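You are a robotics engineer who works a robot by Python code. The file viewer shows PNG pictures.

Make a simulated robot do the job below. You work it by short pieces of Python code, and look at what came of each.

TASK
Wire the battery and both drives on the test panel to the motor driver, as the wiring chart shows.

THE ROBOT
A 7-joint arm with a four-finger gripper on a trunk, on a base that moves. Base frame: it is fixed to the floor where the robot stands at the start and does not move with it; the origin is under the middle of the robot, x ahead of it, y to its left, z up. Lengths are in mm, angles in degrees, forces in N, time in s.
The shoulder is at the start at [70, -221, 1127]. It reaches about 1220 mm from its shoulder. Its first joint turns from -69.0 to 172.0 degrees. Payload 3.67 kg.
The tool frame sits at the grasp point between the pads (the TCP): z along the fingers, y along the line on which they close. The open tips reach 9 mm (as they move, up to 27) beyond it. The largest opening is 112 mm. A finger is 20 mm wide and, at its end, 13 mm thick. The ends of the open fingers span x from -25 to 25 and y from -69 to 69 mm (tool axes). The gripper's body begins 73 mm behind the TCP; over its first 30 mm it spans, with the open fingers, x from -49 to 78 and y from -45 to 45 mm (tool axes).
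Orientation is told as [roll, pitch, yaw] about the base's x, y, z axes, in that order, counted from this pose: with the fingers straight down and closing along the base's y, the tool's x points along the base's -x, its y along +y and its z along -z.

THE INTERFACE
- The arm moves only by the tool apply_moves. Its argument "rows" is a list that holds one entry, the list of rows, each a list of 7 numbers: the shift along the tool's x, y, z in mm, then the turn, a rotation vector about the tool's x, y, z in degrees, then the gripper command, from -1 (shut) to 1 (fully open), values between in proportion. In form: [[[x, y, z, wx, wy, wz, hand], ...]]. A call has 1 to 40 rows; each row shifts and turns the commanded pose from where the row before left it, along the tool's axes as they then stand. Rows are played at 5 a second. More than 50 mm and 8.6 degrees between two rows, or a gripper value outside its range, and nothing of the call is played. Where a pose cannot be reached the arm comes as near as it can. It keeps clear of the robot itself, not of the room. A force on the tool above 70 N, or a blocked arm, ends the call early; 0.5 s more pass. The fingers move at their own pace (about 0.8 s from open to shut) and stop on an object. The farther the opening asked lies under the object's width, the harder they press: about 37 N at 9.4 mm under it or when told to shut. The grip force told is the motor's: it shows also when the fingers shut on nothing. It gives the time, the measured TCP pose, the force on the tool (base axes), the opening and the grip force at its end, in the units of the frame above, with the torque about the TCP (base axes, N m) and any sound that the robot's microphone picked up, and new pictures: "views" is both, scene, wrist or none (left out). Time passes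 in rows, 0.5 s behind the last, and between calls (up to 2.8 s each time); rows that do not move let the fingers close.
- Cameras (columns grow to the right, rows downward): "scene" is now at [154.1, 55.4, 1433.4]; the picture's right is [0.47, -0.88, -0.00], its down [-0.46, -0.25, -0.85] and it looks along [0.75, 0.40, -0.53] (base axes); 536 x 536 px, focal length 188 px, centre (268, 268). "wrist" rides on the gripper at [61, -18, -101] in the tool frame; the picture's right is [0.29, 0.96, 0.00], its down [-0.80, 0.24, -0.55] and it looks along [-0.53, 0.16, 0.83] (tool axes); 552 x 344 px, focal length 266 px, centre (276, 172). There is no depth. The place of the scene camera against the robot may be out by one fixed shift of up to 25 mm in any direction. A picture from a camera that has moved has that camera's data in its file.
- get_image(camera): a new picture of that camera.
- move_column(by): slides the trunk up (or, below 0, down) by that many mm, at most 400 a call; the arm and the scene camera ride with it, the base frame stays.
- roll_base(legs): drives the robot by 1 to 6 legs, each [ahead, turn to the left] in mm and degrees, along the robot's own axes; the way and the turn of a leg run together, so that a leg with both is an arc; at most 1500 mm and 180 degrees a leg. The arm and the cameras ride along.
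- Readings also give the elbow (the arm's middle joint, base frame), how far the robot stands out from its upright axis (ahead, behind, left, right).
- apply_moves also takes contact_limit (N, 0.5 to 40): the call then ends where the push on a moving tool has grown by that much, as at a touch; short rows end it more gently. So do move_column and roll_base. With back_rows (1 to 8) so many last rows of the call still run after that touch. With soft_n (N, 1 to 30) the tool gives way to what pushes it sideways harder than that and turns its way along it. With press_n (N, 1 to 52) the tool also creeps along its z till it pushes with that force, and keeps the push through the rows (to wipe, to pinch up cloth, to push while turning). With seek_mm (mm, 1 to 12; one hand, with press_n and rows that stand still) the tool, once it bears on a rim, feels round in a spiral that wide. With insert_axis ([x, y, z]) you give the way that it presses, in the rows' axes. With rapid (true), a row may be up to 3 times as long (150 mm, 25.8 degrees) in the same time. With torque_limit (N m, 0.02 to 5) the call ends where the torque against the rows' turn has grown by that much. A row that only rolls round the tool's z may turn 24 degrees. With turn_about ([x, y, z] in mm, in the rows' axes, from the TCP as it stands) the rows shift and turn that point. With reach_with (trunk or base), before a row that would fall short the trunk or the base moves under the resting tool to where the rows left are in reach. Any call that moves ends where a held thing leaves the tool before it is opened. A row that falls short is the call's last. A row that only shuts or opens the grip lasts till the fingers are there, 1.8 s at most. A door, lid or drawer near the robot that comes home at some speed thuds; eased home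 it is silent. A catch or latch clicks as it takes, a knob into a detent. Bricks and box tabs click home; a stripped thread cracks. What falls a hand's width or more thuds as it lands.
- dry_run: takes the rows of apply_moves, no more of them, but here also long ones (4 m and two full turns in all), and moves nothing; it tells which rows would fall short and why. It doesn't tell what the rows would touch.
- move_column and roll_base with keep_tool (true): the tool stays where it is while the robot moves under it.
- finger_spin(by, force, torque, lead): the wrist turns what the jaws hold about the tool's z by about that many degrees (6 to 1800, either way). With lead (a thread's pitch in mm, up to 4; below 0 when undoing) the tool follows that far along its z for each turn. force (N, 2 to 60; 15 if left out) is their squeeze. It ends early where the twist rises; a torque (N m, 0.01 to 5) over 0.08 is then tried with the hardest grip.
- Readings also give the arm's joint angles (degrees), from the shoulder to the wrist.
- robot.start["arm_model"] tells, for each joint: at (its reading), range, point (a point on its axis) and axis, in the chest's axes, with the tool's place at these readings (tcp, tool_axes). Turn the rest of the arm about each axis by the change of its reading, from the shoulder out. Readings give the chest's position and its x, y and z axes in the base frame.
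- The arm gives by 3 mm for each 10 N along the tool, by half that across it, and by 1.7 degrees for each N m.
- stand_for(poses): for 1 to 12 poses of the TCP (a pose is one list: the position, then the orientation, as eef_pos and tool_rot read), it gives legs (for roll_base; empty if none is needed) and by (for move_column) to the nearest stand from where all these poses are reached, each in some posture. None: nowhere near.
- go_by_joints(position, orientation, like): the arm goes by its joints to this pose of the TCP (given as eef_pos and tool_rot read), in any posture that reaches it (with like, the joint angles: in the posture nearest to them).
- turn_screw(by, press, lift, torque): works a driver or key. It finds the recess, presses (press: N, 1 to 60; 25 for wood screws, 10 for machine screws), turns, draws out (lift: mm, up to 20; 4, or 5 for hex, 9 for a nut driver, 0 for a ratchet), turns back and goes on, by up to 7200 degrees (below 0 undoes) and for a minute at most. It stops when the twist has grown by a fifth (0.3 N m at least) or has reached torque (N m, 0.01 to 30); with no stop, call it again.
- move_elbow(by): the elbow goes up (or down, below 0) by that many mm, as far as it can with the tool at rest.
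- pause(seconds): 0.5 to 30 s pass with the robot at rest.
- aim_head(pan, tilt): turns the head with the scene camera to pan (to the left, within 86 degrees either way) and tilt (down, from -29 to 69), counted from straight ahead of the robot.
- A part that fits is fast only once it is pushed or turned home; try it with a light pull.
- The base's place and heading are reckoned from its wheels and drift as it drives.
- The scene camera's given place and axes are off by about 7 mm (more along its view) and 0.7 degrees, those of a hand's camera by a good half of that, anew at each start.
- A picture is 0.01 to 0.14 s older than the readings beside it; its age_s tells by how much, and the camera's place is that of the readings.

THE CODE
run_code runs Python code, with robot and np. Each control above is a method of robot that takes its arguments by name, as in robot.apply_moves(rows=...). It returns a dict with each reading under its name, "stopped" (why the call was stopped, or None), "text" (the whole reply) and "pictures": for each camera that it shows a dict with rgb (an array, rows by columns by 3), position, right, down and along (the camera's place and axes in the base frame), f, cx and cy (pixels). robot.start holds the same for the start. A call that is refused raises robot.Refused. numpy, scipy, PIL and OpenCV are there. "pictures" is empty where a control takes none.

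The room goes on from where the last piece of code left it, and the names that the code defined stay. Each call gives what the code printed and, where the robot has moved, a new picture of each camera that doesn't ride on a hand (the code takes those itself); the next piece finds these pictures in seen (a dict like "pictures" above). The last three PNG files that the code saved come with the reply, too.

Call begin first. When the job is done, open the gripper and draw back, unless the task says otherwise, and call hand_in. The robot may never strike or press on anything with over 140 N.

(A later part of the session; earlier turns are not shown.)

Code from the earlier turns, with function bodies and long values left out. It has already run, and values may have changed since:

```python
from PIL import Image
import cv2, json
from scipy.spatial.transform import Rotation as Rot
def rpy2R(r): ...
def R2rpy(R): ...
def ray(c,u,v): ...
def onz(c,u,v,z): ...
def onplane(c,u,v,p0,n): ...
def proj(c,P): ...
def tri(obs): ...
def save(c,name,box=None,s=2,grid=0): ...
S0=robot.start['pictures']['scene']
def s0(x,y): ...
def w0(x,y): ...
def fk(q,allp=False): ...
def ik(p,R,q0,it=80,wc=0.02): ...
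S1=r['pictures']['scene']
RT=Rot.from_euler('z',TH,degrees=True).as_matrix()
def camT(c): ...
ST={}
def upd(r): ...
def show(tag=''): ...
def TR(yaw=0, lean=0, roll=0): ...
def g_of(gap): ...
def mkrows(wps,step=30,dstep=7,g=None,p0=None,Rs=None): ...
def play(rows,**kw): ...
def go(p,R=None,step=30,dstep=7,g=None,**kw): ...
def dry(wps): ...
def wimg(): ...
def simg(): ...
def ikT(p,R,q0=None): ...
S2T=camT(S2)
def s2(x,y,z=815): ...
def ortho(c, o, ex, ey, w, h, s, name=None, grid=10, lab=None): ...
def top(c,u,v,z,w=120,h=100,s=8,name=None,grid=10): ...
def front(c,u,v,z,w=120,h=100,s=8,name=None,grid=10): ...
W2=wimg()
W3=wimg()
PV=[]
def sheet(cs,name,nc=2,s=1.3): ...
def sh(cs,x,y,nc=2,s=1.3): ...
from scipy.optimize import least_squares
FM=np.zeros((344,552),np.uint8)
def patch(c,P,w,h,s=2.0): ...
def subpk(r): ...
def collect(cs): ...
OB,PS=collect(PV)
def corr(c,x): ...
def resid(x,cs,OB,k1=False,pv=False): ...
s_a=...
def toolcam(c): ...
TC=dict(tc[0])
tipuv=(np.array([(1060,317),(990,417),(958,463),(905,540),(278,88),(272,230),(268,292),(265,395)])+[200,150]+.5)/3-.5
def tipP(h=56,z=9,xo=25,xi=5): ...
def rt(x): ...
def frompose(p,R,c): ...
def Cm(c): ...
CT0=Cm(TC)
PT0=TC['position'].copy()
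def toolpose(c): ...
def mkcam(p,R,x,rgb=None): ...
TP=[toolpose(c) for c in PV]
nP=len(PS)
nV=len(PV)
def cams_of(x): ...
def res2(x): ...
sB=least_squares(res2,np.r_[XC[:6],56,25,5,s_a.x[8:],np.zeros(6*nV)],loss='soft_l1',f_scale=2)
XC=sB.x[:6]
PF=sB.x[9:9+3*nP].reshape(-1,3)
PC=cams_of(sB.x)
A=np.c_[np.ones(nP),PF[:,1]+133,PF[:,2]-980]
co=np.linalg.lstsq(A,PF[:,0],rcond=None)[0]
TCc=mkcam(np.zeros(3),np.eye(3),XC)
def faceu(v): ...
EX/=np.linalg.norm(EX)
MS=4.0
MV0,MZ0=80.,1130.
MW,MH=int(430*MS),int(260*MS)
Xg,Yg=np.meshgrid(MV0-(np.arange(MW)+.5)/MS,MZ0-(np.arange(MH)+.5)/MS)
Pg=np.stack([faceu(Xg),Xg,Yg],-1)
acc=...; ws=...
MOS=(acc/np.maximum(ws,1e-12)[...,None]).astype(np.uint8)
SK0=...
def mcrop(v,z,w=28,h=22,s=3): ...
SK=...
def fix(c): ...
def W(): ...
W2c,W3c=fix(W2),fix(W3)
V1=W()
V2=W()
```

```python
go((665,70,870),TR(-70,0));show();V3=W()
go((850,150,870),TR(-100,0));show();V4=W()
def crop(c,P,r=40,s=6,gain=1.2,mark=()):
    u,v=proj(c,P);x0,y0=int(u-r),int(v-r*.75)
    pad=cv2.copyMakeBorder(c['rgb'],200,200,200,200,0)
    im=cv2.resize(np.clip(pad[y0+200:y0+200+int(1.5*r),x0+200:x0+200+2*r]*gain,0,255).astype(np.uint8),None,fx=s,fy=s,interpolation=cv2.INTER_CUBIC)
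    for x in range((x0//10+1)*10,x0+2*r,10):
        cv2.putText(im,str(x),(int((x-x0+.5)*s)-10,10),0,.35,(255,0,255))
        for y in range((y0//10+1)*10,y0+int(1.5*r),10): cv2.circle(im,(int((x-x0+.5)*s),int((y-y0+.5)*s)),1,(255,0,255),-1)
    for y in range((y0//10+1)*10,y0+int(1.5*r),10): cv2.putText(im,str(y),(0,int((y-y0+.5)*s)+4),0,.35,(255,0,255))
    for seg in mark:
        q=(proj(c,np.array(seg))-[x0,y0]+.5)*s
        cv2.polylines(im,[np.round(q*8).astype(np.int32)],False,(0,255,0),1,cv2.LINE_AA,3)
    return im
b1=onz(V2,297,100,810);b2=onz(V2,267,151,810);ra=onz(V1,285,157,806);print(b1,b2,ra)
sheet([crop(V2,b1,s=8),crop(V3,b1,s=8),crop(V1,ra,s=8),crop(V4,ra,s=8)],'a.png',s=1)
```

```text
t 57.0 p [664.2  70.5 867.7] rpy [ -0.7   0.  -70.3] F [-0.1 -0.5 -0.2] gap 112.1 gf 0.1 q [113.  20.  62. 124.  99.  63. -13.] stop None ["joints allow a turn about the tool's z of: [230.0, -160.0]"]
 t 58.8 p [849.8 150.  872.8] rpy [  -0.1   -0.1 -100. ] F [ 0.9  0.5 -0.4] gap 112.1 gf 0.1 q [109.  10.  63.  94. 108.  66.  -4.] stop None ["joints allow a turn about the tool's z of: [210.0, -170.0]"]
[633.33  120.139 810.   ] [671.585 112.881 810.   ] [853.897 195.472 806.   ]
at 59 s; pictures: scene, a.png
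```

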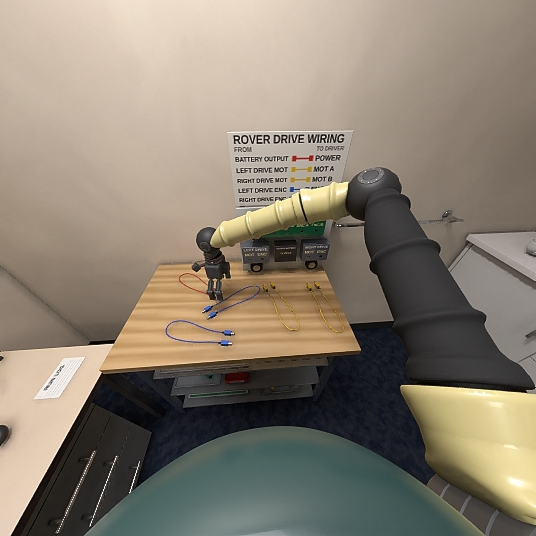

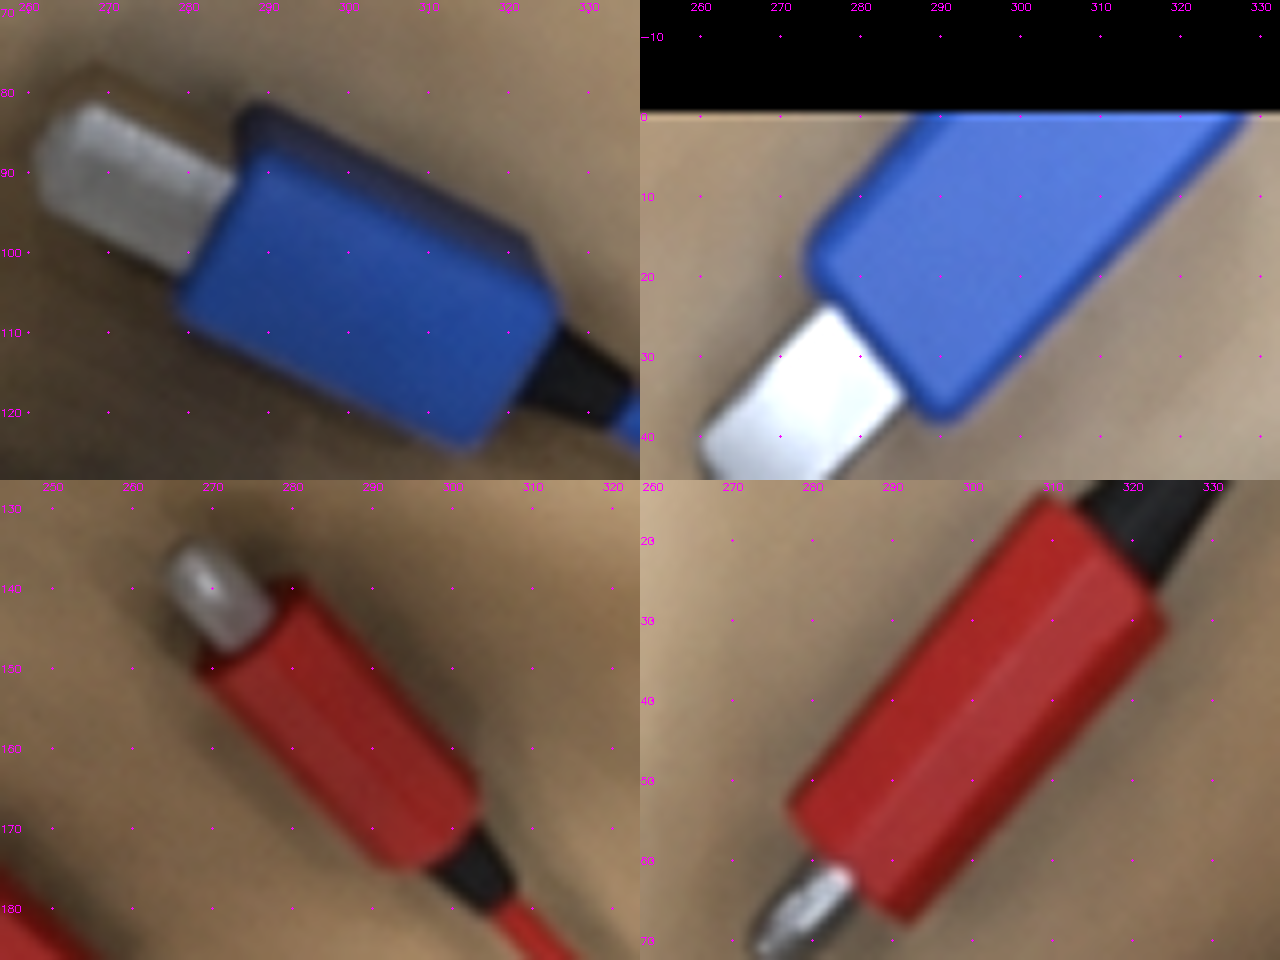

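```python
go((700,130,900),TR(-20,0))
go((640,110,845),TR(0,35));show();V5=W()
go((650,110,850),TR(-90,10));show();V6=W()
sheet([crop(V5,b1,s=8),crop(V6,b1,s=8),crop(V5,b2,s=8),crop(V6,b2,s=8)],'a.png',s=1)
sheet([V5,V6],'b.png')
```

```text
t 63.3 p [641.6 108.3 846. ] rpy [  0.1 -35.2  -0.1] F [-0.4  0.1 -0.5] gap 112.1 gf 0.1 q [115.   4.  57. 135.  59.  75. -42.] stop None ["joints allow a turn about the tool's z of: [250.0, -120.0]"]
 t 66.4 p [650.3 110.4 849.3] rpy [ -0.2 -10.  -89.9] F [-0.  -0.3  0.2] gap 112.1 gf 0.1 q [104.  13.  70. 119.  97.  78.  13.] stop None ["joints allow a turn about the tool's z of: [160.0, -180.0]"]
at 66 s; pictures: scene, a.png, b.png
```

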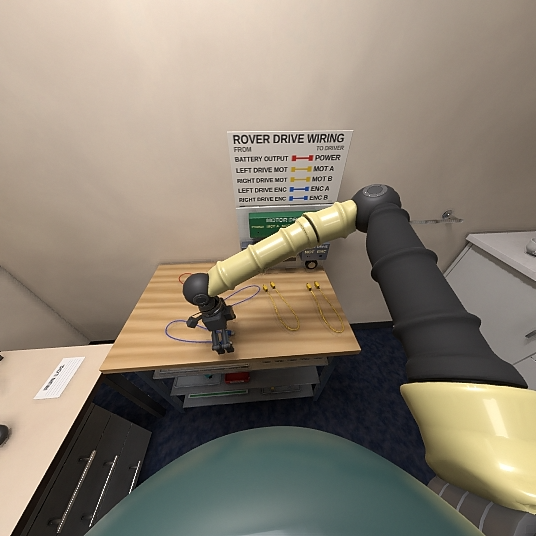

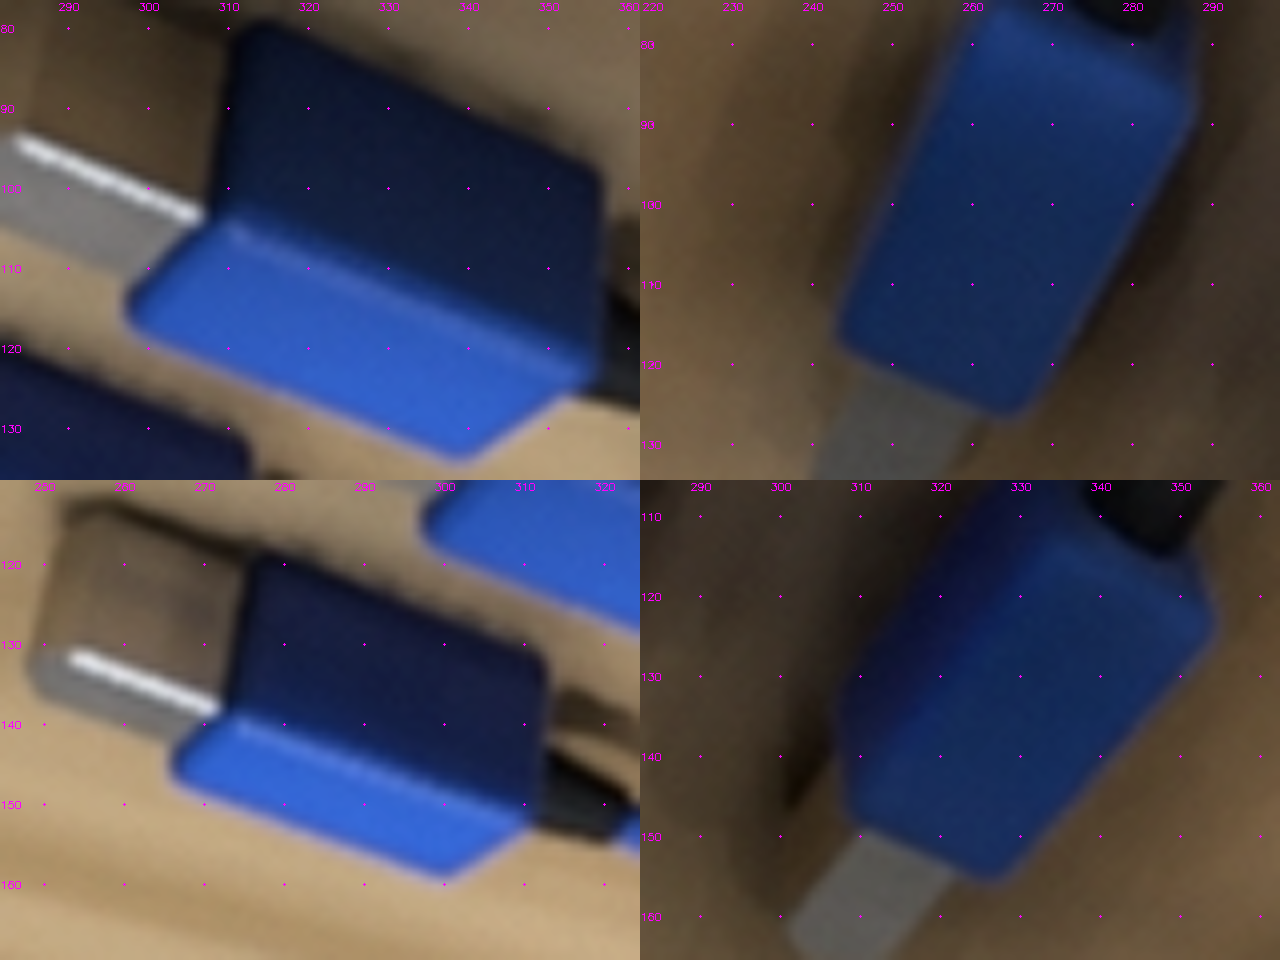

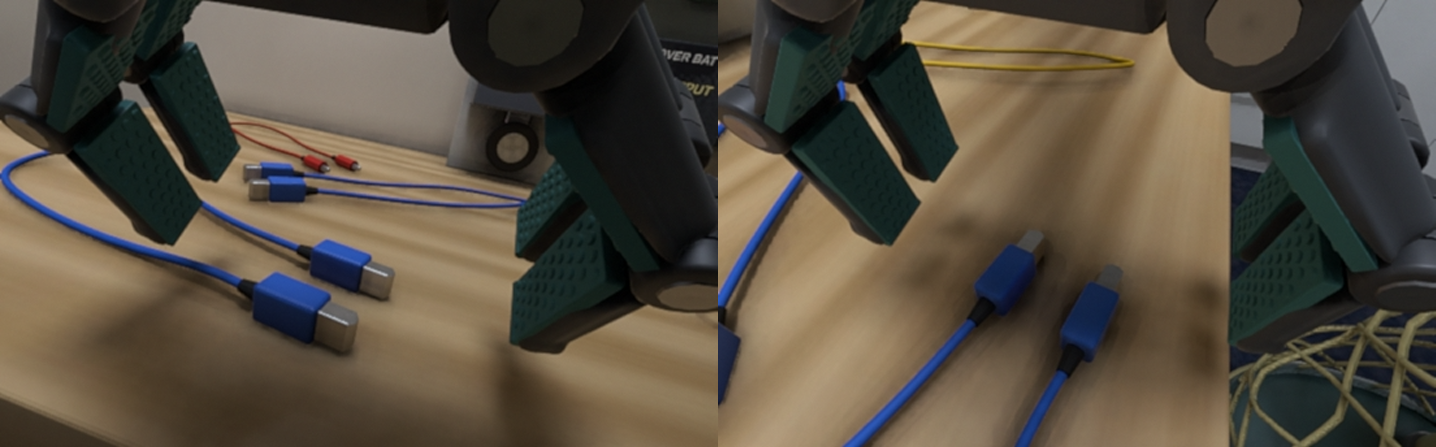

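```python
print(S2T['position'],S2T['along'])
go((640,60,1000),TR(-90,0))
dry([((560,0,1250),TR(-90,0))])
go((560,0,1250),TR(-90,0),g=g_of(13));show()
r=robot.aim_head(pan=0,tilt=15);H1=camT(r['pictures']['scene']);upd(r);H1['tp']=ST['p'].copy();H1['tR']=ST['R'].copy()
print(H1['position']);save(H1,'a.png',box=(150,100,390,400),s=4,grid=20)
save(W(),'b.png',s=2,grid=50)
```

```text
[ 302.592   -5.45  1417.   ] [ 0.765 -0.056 -0.642]
every row is in reach
 t 70.5 p [ 560.4    0.2 1249.8] rpy [ -0.3  -0.2 -90.1] F [-0.2  0.3 -0.6] gap 13.3 gf 0.0 q [129.  34.  97. 124. 133.  94.   4.] stop None ["joints allow a turn about the tool's z of: [200.0, -190.0]"]
[ 317.611    4.229 1469.1  ]
at 72 s; pictures: scene, a.png, b.png
```

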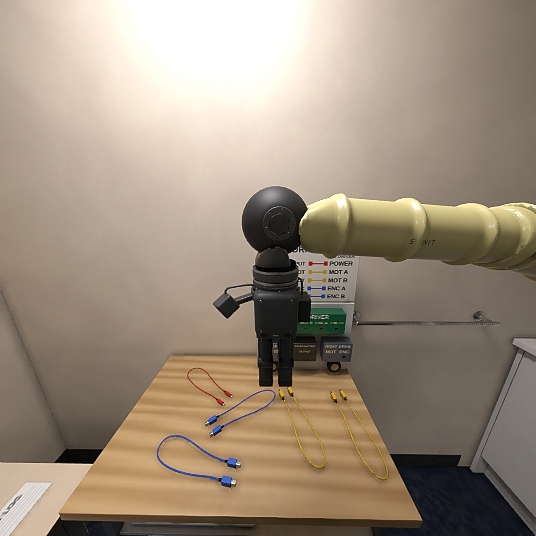

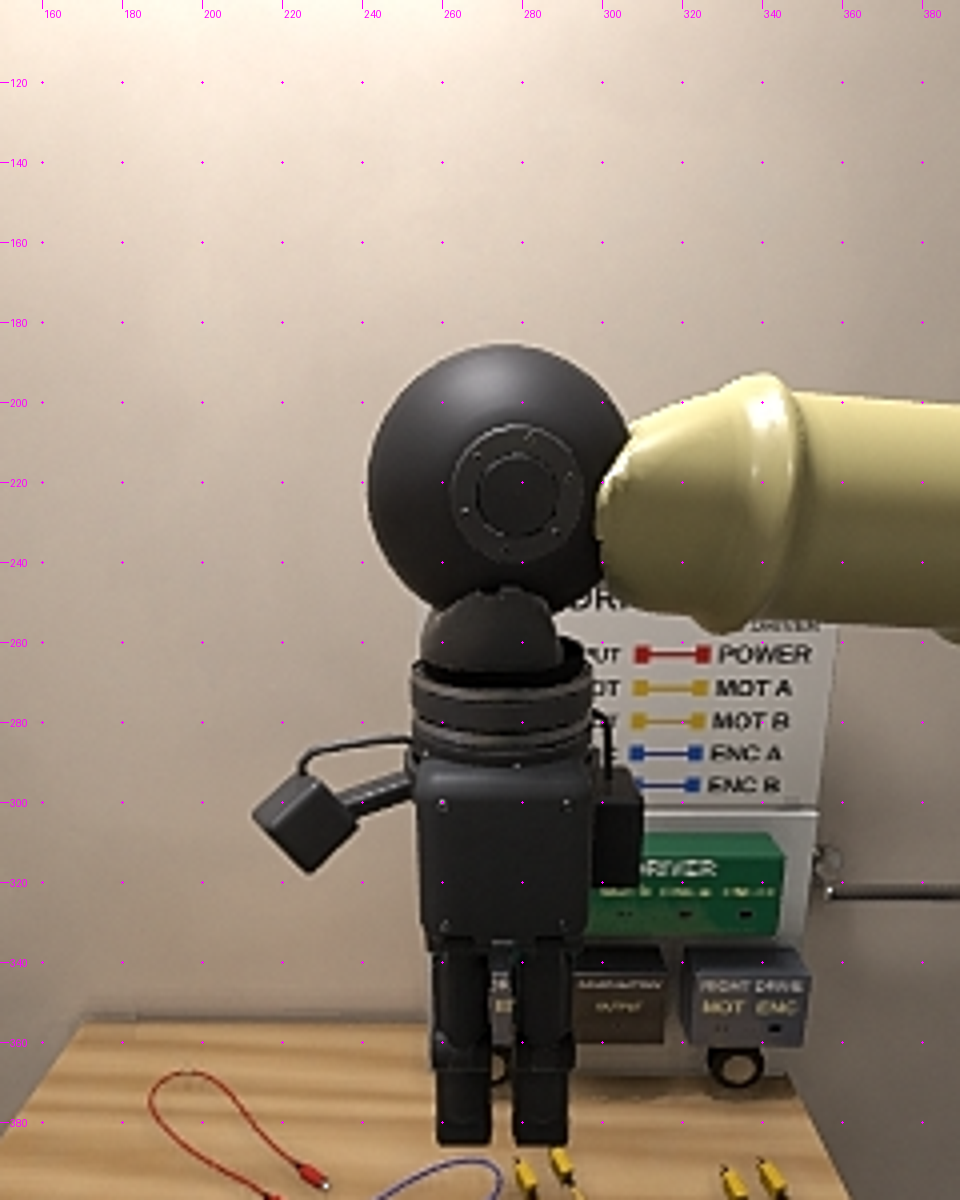

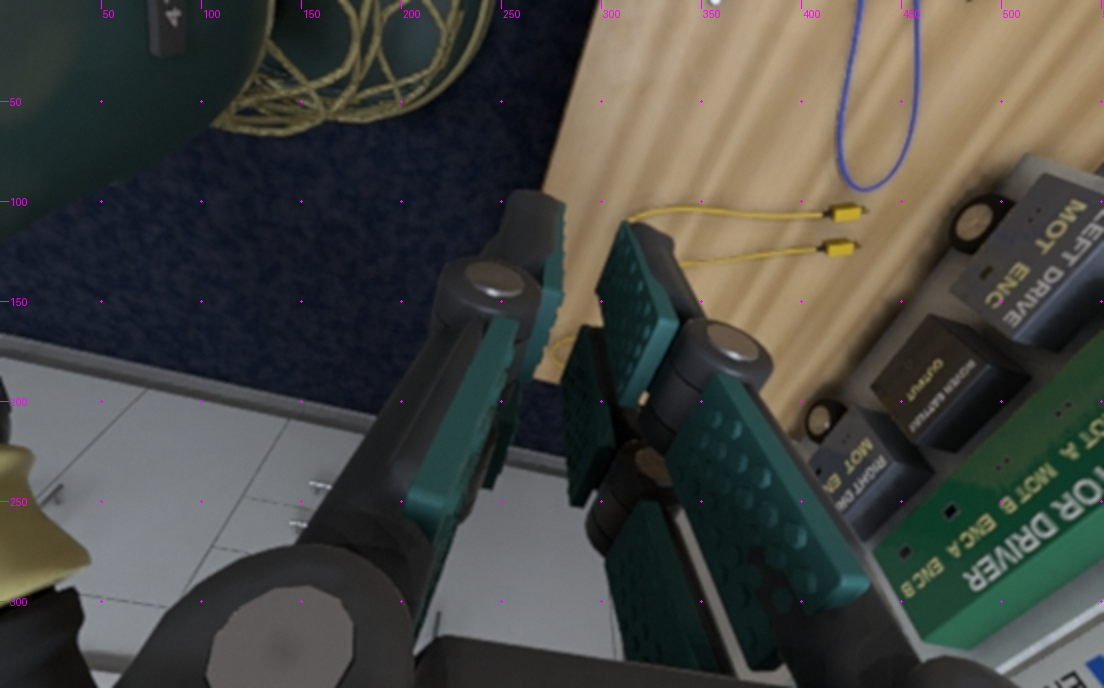

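```python
go((540,0,1400),TR(-90,0));show()
r=robot.aim_head(pan=0,tilt=5);H2=camT(r['pictures']['scene']);upd(r);H2['tp']=ST['p'].copy();H2['tR']=ST['R'].copy()
def toolview(c,ex,name=None,w=240,h=320,s=3.5,o=(0,0,-100),grid=20):
    d=toolcam(c);d['cx']=c['cx']-.5;d['cy']=c['cy']-.5;d['rgb']=np.clip(c['rgb']*1.5,0,255).astype(np.uint8)
    return ortho(d,o,ex,(0,0,-1),w,h,s,name,grid,(np.sum(ex),-1))
a=toolview(H2,(-1,0,0))
go((540,0,1400),TR(-180,0));show();H3=simg();H3['tp']=ST['p'].copy();H3['tR']=ST['R'].copy()
b=toolview(H3,(0,1,0))
Image.fromarray(np.hstack([a,b])).save('a.png')
```

```text
t 74.2 p [ 541.2   -1.3 1401.3] rpy [ -0.1   0.  -90.2] F [-0.6  0.4  1. ] gap 13.3 gf 0.1 q [136.  32. 102. 111. 142. 105.   2.] stop None ["joints allow a turn about the tool's z of: [190.0, -180.0]"]
 t 78.4 p [ 538.3    1.  1398. ] rpy [  -0.1    0.1 -179.9] F [ 0.3 -0.1  0.7] gap 13.3 gf 0.1 q [154.  32.  82. 111. 149.  96.  79.] stop None ["joints allow a turn about the tool's z of: [100.0, -270.0]"]
at 78 s; pictures: scene, a.png
```

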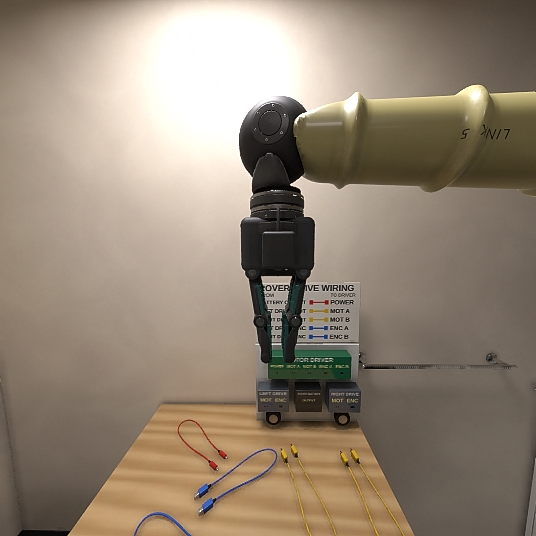

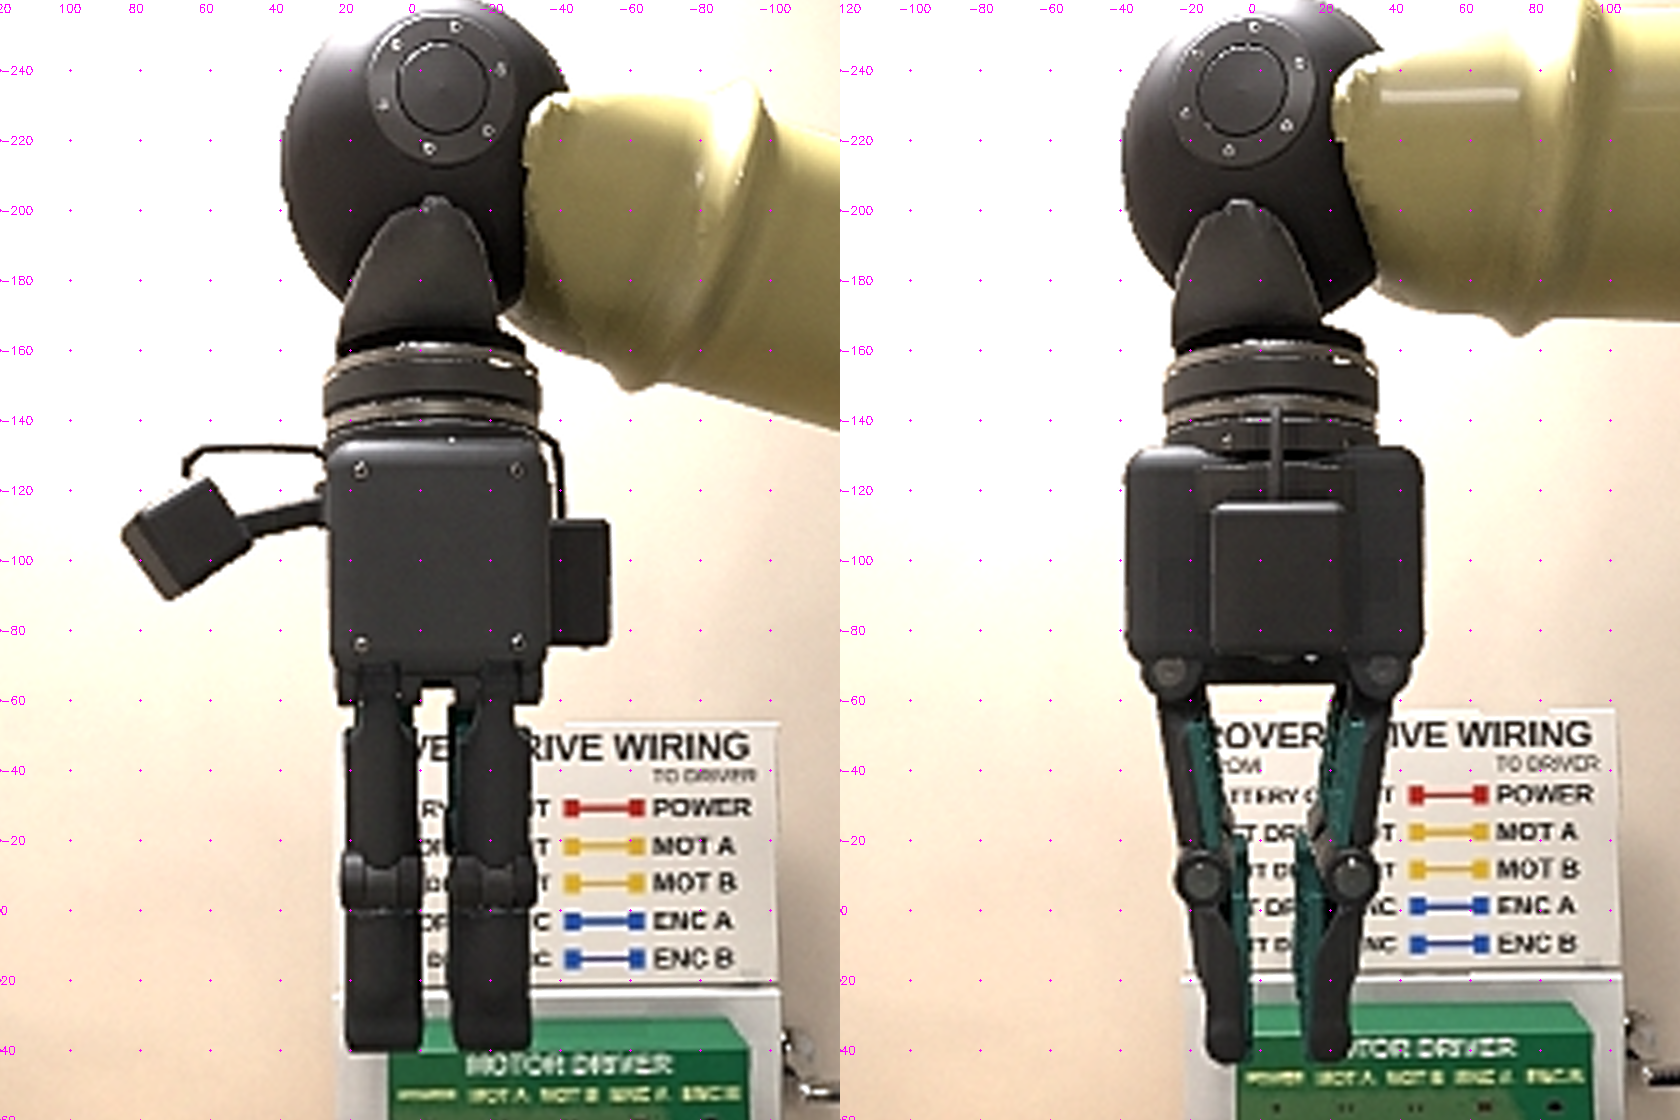

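```python
from scipy.optimize import minimize
from scipy.spatial import ConvexHull
def prob(rgb,kind):
    f=rgb.astype(np.float32)+4;R_,G_,B_=f[...,0],f[...,1],f[...,2]
    if kind=='y': m=np.clip((0.52-B_/np.minimum(R_,G_*1.35))/0.24,0,1)*np.clip((G_/R_-0.55)/.1,0,1)*np.clip((R_/G_-0.9)/.1,0,1)
    if kind=='b': m=np.clip((B_/np.maximum(R_,G_*0.95)-1.0)/0.45,0,1)
    if kind=='r': m=np.clip((R_/G_-1.45)/0.9,0,1)
    return m
DIM={'y':[25.3,12.2,18.5],'b':[26,14,15],'r':[26,11,11]}   # length, narrow (n), wide (w)
NOSE={'y':9.5,'b':15,'r':9.5}
def bodypts(kind,dim=None):
    L,n,w=DIM[kind] if dim is None else dim
    if kind=='r':
        a=np.radians(np.arange(8)*45+22.5);r=n/2/np.cos(np.radians(22.5))
        return np.array([(x,r*np.cos(t),r*np.sin(t)) for x in(0,-L) for t in a])
    e={'y':0.5,'b':1.0}[kind];o=[]
    for sx in(1,-1):
        for sy in(1,-1):
            for sz in(1,-1):
                for k in range(3):
                    h=np.array([L/2,n/2,w/2])-e;h[k]+=e;o.append(h*[sx,sy,sz]-[L/2,0,0])
    return np.array(o)
def PR(yaw,pitch=0,roll=0): return Rot.from_euler('ZYX',[yaw,pitch,roll],degrees=True).as_matrix()
def sil(c,P,X,Y):
    uv=proj(c,P);eq=ConvexHull(uv).equations
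    d=(X[...,None]*eq[:,0]+Y[...,None]*eq[:,1]+eq[:,2]).max(-1)
    return np.clip(0.5-d/2.0,0,1)
def fitgen(cs,kind,posef,x0,sc,m=9,masks=None,prior=None):
    x0=np.array(x0,float);sc=np.array(sc,float)
    for it,mm in enumerate((m+6,m-3)):
        data=[]
        for i,c in enumerate(cs):
            uv=proj(c,posef(x0));a=np.maximum(np.floor(uv.min(0)-mm),0).astype(int);b=np.minimum(np.ceil(uv.max(0)+mm),[c['rgb'].shape[1],c['rgb'].shape[0]]).astype(int)
            X,Y=np.meshgrid(np.arange(a[0],b[0]),np.arange(a[1],b[1]));eq=ConvexHull(uv).equations
            w=((X[...,None]*eq[:,0]+Y[...,None]*eq[:,1]+eq[:,2]).max(-1)<mm)*1.0
            if masks is not None: w=w*(masks[i][a[1]:b[1],a[0]:b[0]]==0)
            data.append((c,X,Y,prob(c['rgb'][a[1]:b[1],a[0]:b[0]],kind),w))
        def rs(d):
            P=posef(x0+d*sc);o=[((sil(c,P,X,Y)-M)*w).ravel() for c,X,Y,M,w in data]
            if prior is not None:o.append(prior(x0+d*sc))
            return np.concatenate(o)
        s=least_squares(lambda d:rs(d-10),np.zeros(len(x0))+10,diff_step=0.01,max_nfev=40);x0=x0+(s.x-10)*sc
    return x0,np.sqrt((s.fun**2).sum())
def wire(kind,p,R,dim=None):
    L,n,w=DIM[kind] if dim is None else dim;segs=[]
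    rect=lambda x,n,w:[(x,n/2,w/2),(x,-n/2,w/2),(x,-n/2,-w/2),(x,n/2,-w/2),(x,n/2,w/2)]
    segs+=[rect(0,n,w),rect(-L,n,w)]+[[a,b] for a,b in zip(rect(0,n,w)[:4],rect(-L,n,w)[:4])]
    N=NOSE[kind]
    if kind=='y': segs+=[[(0,0,s*4.45),(N,0,s*4.45)] for s in(1,-1)]
    if kind=='r': segs+=[[(0,0,0),(N,0,0)]]
    if kind=='b': segs+=[rect(N,8,11.7)]+[[a,b] for a,b in zip(rect(0,8,11.7)[:4],rect(N,8,11.7)[:4])]
    segs+=[[(-L,0,0),(-L-8,0,0)]]
    return [np.array(s,float)@R.T+p for s in segs]
def fitdim(cs,kind,u,v,yaw):
    d=DIM[kind]
    f=lambda x:bodypts(kind,x[4:7] if kind!='r' else [x[4],x[5],x[5]])@PR(x[3]).T+x[:3]
    x,e=fitgen(cs,kind,f,[u,v,800+d[2]/2,yaw,*d],[1,1,1,3,1,1,1]);print(kind,x.round(2),round(e,1));return x
xy=fitdim([W2c,W3c],'y',891.4,-29.5,23.5);fitdim([W2c,W3c],'y',907,-65,23.5)
xb=fitdim([V2,V5,V6],'b',633,110,-92);fitdim([V2,V5,V6],'b',671,102,-95)
xr=fitdim([V1,V4],'r',846,186,-128)
sheet([crop(c,x[:3],s=6,r=45,mark=wire(k,x[:3],PR(x[3]),x[4:7])) for c,k,x in[(W2c,'y',xy),(V2,'b',xb),(V1,'r',xr),(W3c,'y',xy),(V5,'b',xb),(V4,'r',xr)]],'a.png',nc=3,s=1)
```

```text
y [892.03 -29.45 810.14  23.34  25.27  11.89  18.28] 10.9
y [907.47 -65.29 810.76  22.15  25.14  11.09  18.51] 9.8
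b [633.21 112.4  808.08 -99.31  24.21  13.7   15.07] 15.8
b [ 670.9   105.06  808.36 -100.34   24.34   14.05   14.45] 12.9
r [ 846.84  185.91  806.71 -124.42   25.85   11.45   11.  ] 8.1
at 78 s; pictures: a.png
```

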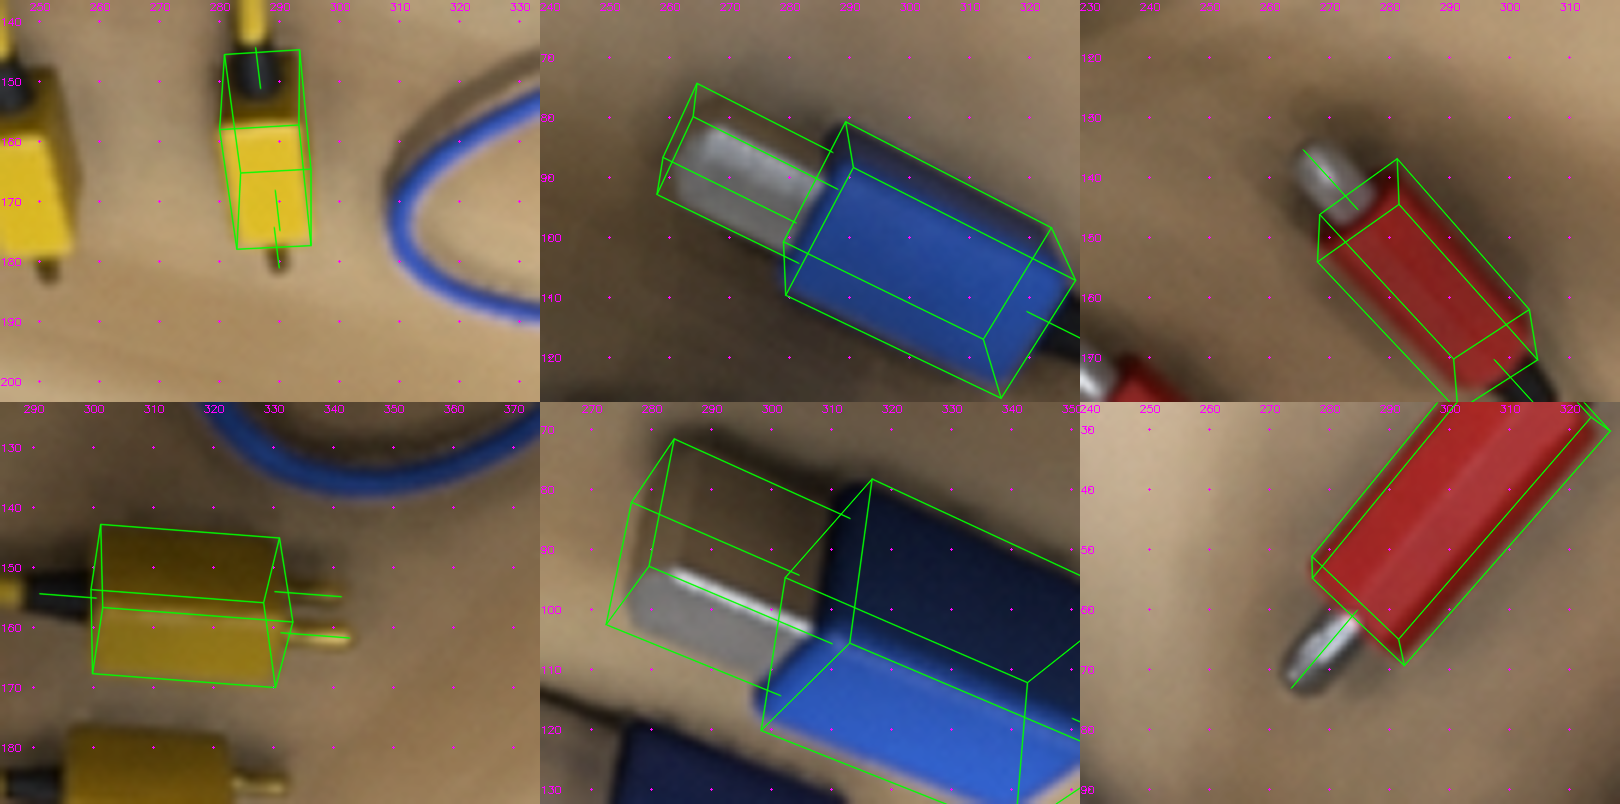

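```python
DIM={'y':[25.2,12,18.5],'b':[24.2,14,15],'r':[26,11.4,11.4]};NOSE={'y':9.5,'b':14,'r':9.5};ZT=800.8;TIP=26.0
def grasp(pp,yaw,lean,s,clear=0.5):
    R=TR(yaw,lean);a=PR(yaw)[:,0]
    p=np.array([pp[0],pp[1],0.])-a*s-a*(a@(R@[-25,0,TIP]))
    p[2]=ZT+clear-min((R@[25,0,TIP])[2],(R@[-25,0,TIP])[2])
    return p,R
def toolfor(Pp,Rp,hp,hR):  # plug pose in world, plug pose in hand -> tool pose
    R=Rp@hR.T;return Pp-R@hp,R
pg,Rg=grasp((907,-65),22,11,7);hp=Rg.T@(np.array([907,-65,810])-pg);hR=Rg.T@PR(22);print(pg,hp)
go((600,-20,1150),TR(-90,0));go((800,-80,930),TR(10,11),g=g_of(24));show()
q=ST['q']
for k in SK:
    p,R=toolfor(SK[k],PR(-0.4,0,90 if k not in('BAT','PW') else 0),hp,hR);qq,e1,e2=ikT(p,R,q);P,_,pts,_=fk(qq,True)
    print(k,p.round(0),qq.round(0),round(e1,1),round(e2,1),'elbow',(ST['cR']@pts[3]+ST['cp']).round(0),'wrist',(ST['cR']@pts[5]+ST['cp']).round(0))
A1=W();save(A1,'a.png',s=2,grid=50)
```

```text
[873.156 -78.674 831.593] [-31.711   0.     28.161]
 t 85.4 p [802.2 -80.1 929.9] rpy [ -0.5 -11.   10.5] F [-0.1  1.1 -0.4] gap 24.2 gf 0.2 q [  99.   43.   81.  120.   84.   81. -112.] stop None ["joints allow a turn about the tool's z of: [280.0, -60.0]"]
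LM [936.   6. 909.] [  40.   36.  137.   98.  125.   39. -157.] 0.0 0.0 elbow [ 520. -501.  813.] wrist [ 892. -211.  909.]
LE [935. -50. 910.] [  38.   40.  140.   98.  129.   43. -160.] 0.0 0.0 elbow [ 498. -530.  820.] wrist [ 892. -267.  910.]
BAT [ 935. -135.  931.] [ 111.   39.   64.  103.   93.   70. -118.] 0.0 0.0 elbow [ 622. -516. 1264.] wrist [ 893. -135. 1149.]
RM [ 934. -264.  910.] [  34.   53.  147.   91.  146.   58. -172.] 1.7 0.4 elbow [ 431. -620.  873.] wrist [ 890. -480.  908.]
RE [ 933. -320.  910.] [  33.   56.  147.   87.  149.   63. -172.] 15.5 3.8 elbow [ 419. -634.  886.] wrist [ 889. -531.  899.]
PW [ 936.  -15. 1066.] [ 117.   28.   71.   96.  103.   78. -115.] 0.0 0.0 elbow [ 649. -427. 1332.] wrist [ 893.  -15. 1283.]
MA [ 935.  -97. 1044.] [  49.   48.  138.  102.  134.   42. -152.] 0.0 0.0 elbow [ 516. -582.  905.] wrist [ 891. -314. 1044.]
MB [ 935. -157. 1044.] [  47.   51.  141.  100.  139.   47. -156.] 0.0 0.0 elbow [ 490. -607.  914.] wrist [ 891. -374. 1044.]
EA [ 934. -217. 1044.] [  45.   55.  143.   98.  144.   52. -160.] 0.0 0.0 elbow [ 467. -630.  927.] wrist [ 890. -434. 1045.]
EB [ 934. -277. 1045.] [  44.   59.  144.   95.  149.   56. -163.] 0.0 0.0 elbow [ 446. -648.  942.] wrist [ 890. -494. 1045.]
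at 85 s; pictures: scene, a.png
```

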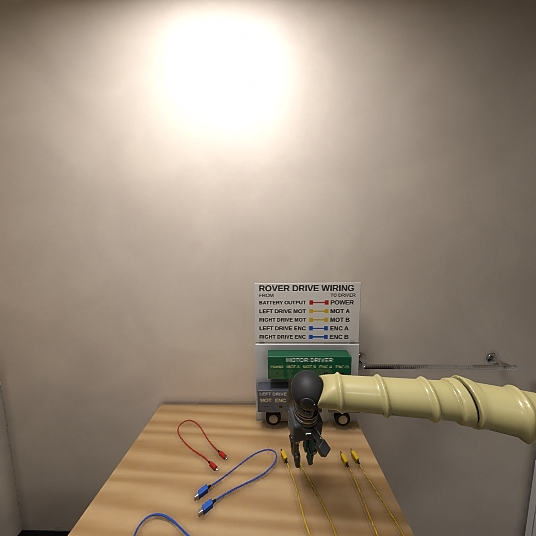

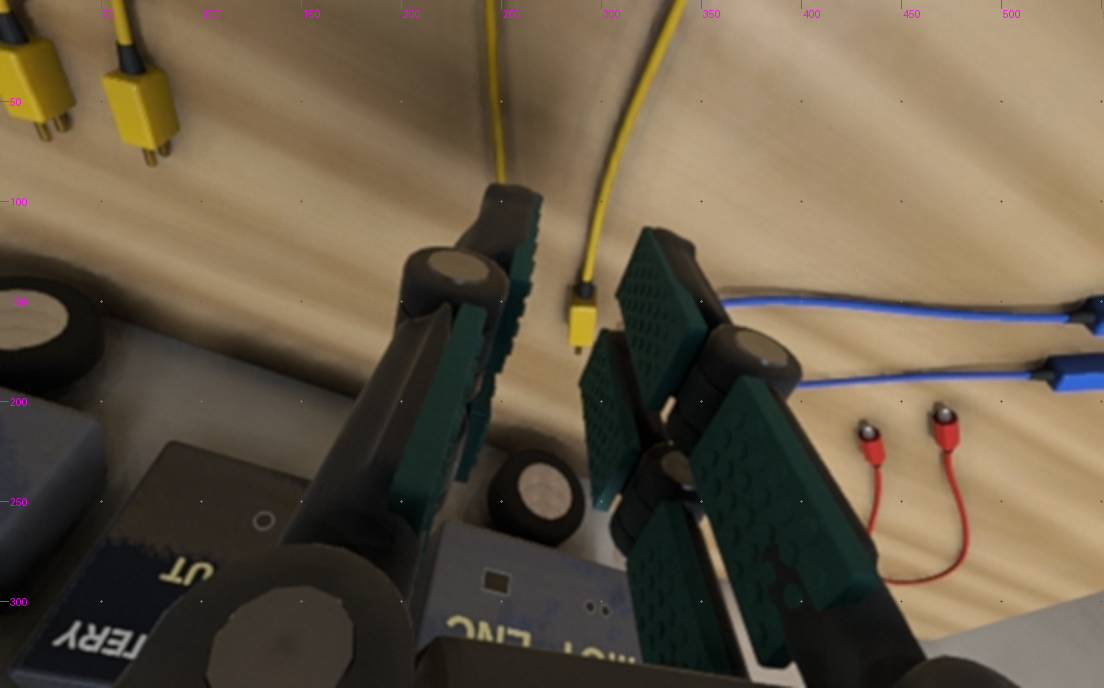

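```python
for uv in [((647/2-.5,228/2-.5),25),((616/2-.5,292/2-.5),5),((603/2-.5,330/2-.5),-5),((580/2-.5,382/2-.5),-25)]:
    print(uv[1],onplane(TCc,*uv[0],(0,12.1,0),(0,1,0)),onplane(TCc,*uv[0],(uv[1],0,0),(1,0,0)))
def flip(q): 
    q=np.array(q,float);q[4]-=180*np.sign(q[4]);q[5]*=-1;q[6]-=180*np.sign(q[6]);return q
qf=flip(ST['q']);print(qf)
def rep(tag,p,R,q):
    qq,e1,e2=ikT(p,R,q);P,_,pts,_=fk(qq,True)
    print(tag,np.round(p),qq.round(0),round(e1,1),round(e2,1),'elbow',(ST['cR']@pts[3]+ST['cp']).round(0),'wrist',(ST['cR']@pts[5]+ST['cp']).round(0));return qq
for k in SK:
    p,R=toolfor(SK[k],PR(-0.4,0,90 if k not in('BAT','PW') else 0),hp,hR);rep(k,p,R,qf)
for pp,y in[((907,-65),22),((633,112),-99),((760,185),125),((847,186),-124)]:
    rep('pick',*grasp(pp,y,11,7),qf)
```

```text
25 [25.547 12.1   24.052] [25.    12.602 25.758]
5 [ 6.035 12.1   27.352] [ 5.    12.728 29.546]
-5 [-4.408 12.1   24.779] [-5.    12.404 25.819]
-25 [-23.387  12.1    25.763] [-25.     12.748  27.996]
[ 99.4  43.4  81.4 120.5 -95.7 -80.9  68. ]
LM [936.   6. 909.] [ 69.  47.  94.  98.   2. -27. -20.] 0.0 0.0 elbow [ 579. -568.  993.] wrist [ 892. -211.  909.]
LE [935. -50. 910.] [ 72.  51.  90.  98.   7. -32. -23.] 0.0 0.0 elbow [ 558. -597. 1018.] wrist [ 892. -267.  910.]
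BAT [ 935. -135.  931.] [117.  37.  56. 103. -82. -64.  62.] 0.0 0.0 elbow [ 619. -499. 1305.] wrist [ 892. -135. 1149.]
RM [ 934. -264.  910.] [ 80.  64.  79.  91.  11. -53. -25.] 0.0 0.0 elbow [ 478. -667. 1075.] wrist [ 890. -481.  910.]
RE [ 933. -320.  910.] [ 81.  66.  78.  87.  11. -58. -25.] 0.0 0.0 elbow [ 462. -676. 1081.] wrist [ 890. -537.  910.]
PW [ 936.  -15. 1066.] [124.  25.  61.  96. -70. -70.  63.] 0.0 0.0 elbow [ 630. -405. 1386.] wrist [ 893.  -15. 1283.]
MA [ 935.  -97. 1044.] [ 85.  57.  87. 102.   6. -33. -12.] 0.0 0.0 elbow [ 534. -632. 1100.] wrist [ 891. -314. 1044.]
MB [ 935. -157. 1044.] [ 88.  61.  84. 100.   7. -39. -13.] 0.0 0.0 elbow [ 505. -653. 1113.] wrist [ 891. -374. 1044.]
EA [ 934. -217. 1044.] [ 90.  65.  81.  98.   8. -45. -13.] 0.0 0.0 elbow [ 478. -670. 1122.] wrist [ 890. -434. 1045.]
EB [ 934. -277. 1045.] [ 91.  68.  79.  95.   8. -51. -13.] 0.0 0.0 elbow [ 455. -683. 1127.] wrist [ 890. -494. 1045.]
pick [873. -79. 832.] [109.  35.  56. 110. -91. -57.  52.] 0.0 0.0 elbow [ 645. -486. 1256.] wrist [ 834.  -94. 1049.]
pick [639. 148. 832.] [143. -23.  36. 115. -23. -32. 163.] 7.7 1.2 elbow [ 522.    8. 1484.] wrist [ 651.  185. 1056.]
pick [781. 155. 832.] [103.  15.  65. 102. -73. -59. -46.] 0.0 0.0 elbow [ 718. -316. 1232.] wrist [ 805.  121. 1049.]
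pick [867. 216. 832.] [124. -23.  26.  77. -16. -56. 169.] 3.9 0.4 elbow [ 623.    5. 1366.] wrist [ 894.  248. 1051.]
at 85 s; pictures: none, as the robot has not moved
```

```python
TIP=26.7
S0T=camT(S0);S1T=camT(S1)
print('cabinet floor',onz(S0T,436,372,0),onz(S0T,535,465,0),'top corner',tri([(S0T,508,273),(S2T,467,235)]))
print('rail',tri([(S0T,483,249),(H3,492,358)]),tri([(S0T,362,247),(S2T,335,224),(H3,361,366)]))
print('wall foot',onz(S0T,400,368,0),onz(S0T,430,372,0))
go((680,-50,1120),TR(0,11))
def gbj(p,R,like):
    return upd(robot.go_by_joints(position=[float(a) for a in RT@np.array(p,float)],orientation=[float(a) for a in R2rpy(RT@R)],like=[float(a) for a in like]))
show();qq=rep('flip',(680,-50,1120),TR(0,11),flip(ST['q']))
gbj((680,-50,1120),TR(0,11),qq);show()
r=upd(robot.aim_head(pan=-20,tilt=35))
```

```text
cabinet floor [ 1101.958 -1197.603     0.   ] [  618.621 -1401.24      0.   ] top corner (array([ 1246.587, -1325.412,   818.724]), [[-0.1, 0.1], [0.1, -0.1]])
rail (array([ 1181.522, -1041.   ,   992.319]), [[-0.7, 0.3], [0.6, -0.3]]) (array([1052.26 , -367.175, 1028.754]), [[-2.4, 0.7], [1.4, -0.5], [1.1, -0.5]])
wall foot [1105.817 -939.178    0.   ] [ 1097.086 -1151.996     0.   ]
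 t 87.5 p [ 676.6  -52.  1118.7] rpy [  0.2 -11.2  -0.1] F [-0.5  0.   0.3] gap 24.2 gf 0.1 q [115.  41.  92. 129. 105.  92. -91.] stop None ["joints allow a turn about the tool's z of: [270.0, -80.0]"]
flip [ 680  -50 1120] [133.  39.  72. 128. -68. -78.  84.] 0.0 0.0 elbow [ 537. -515. 1408.] wrist [ 638.  -50. 1337.]
 t 93.1 p [ 680.7  -49.9 1120.1] rpy [  0.2 -10.7   0.2] F [-0.8  0.2  0.4] gap 24.2 gf 0.1 q [137.  38.  67. 128. -67. -74.  82.] stop None []
at 94 s; pictures: scene
```

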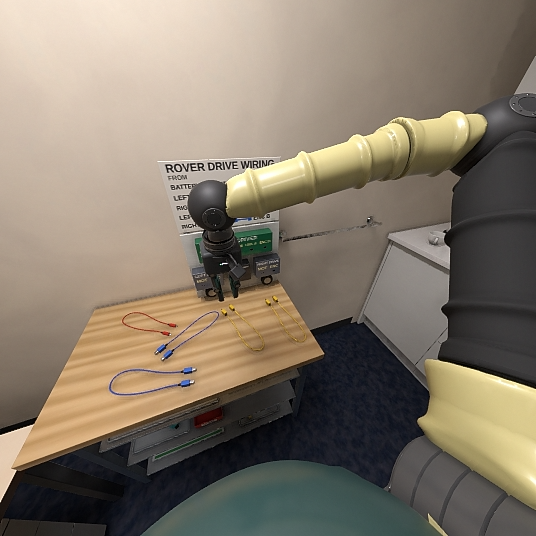

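```python
AX=PR(-0.4)[:,0]
p,R=toolfor(SK['LM']-AX*50,PR(-0.4,0,90),hp,hR)
go((800,-20,960),TR(0,11));show()
dry([((800,0,950),R),(p,R)])
go((800,0,950),R);show();print(RT.T@ST['r']['elbow'])
go(p,R,step=15,g=g_of(12));show();print(RT.T@ST['r']['elbow'])
A2=W();save(A2,'a.png',s=2,grid=50)
```

```text
t 96.3 p [799.6 -19.9 961.8] rpy [ -0.2 -11.1   0.2] F [ 0.9 -0.6  0.1] gap 24.2 gf 0.1 q [123.  30.  58. 118. -82. -64.  82.] stop None ["joints allow a turn about the tool's z of: [90.0, -250.0]"]
every row is in reach
 t 99.6 p [802.4  -1.4 948.7] rpy [ 90.1   0.  -11.9] F [ 0.7 -0.5 -0.3] gap 24.2 gf 0.0 q [ 55.  55. 111. 119. -26. -17.   4.] stop None ["joints allow a turn about the tool's z of: [250.0, -210.0]"]
[ 490.358 -619.177  948.2  ]
 t 101.4 p [884.2   6.  910.9] rpy [ 90.4   0.  -11.1] F [ 0.6 -0.   0.3] gap 12.3 gf 0.0 q [ 54.  48. 112. 106. -25. -25.   1.] stop None ["joints allow a turn about the tool's z of: [240.0, -200.0]"]
[ 530.953 -575.828  916.9  ]
at 101 s; pictures: scene, a.png
```

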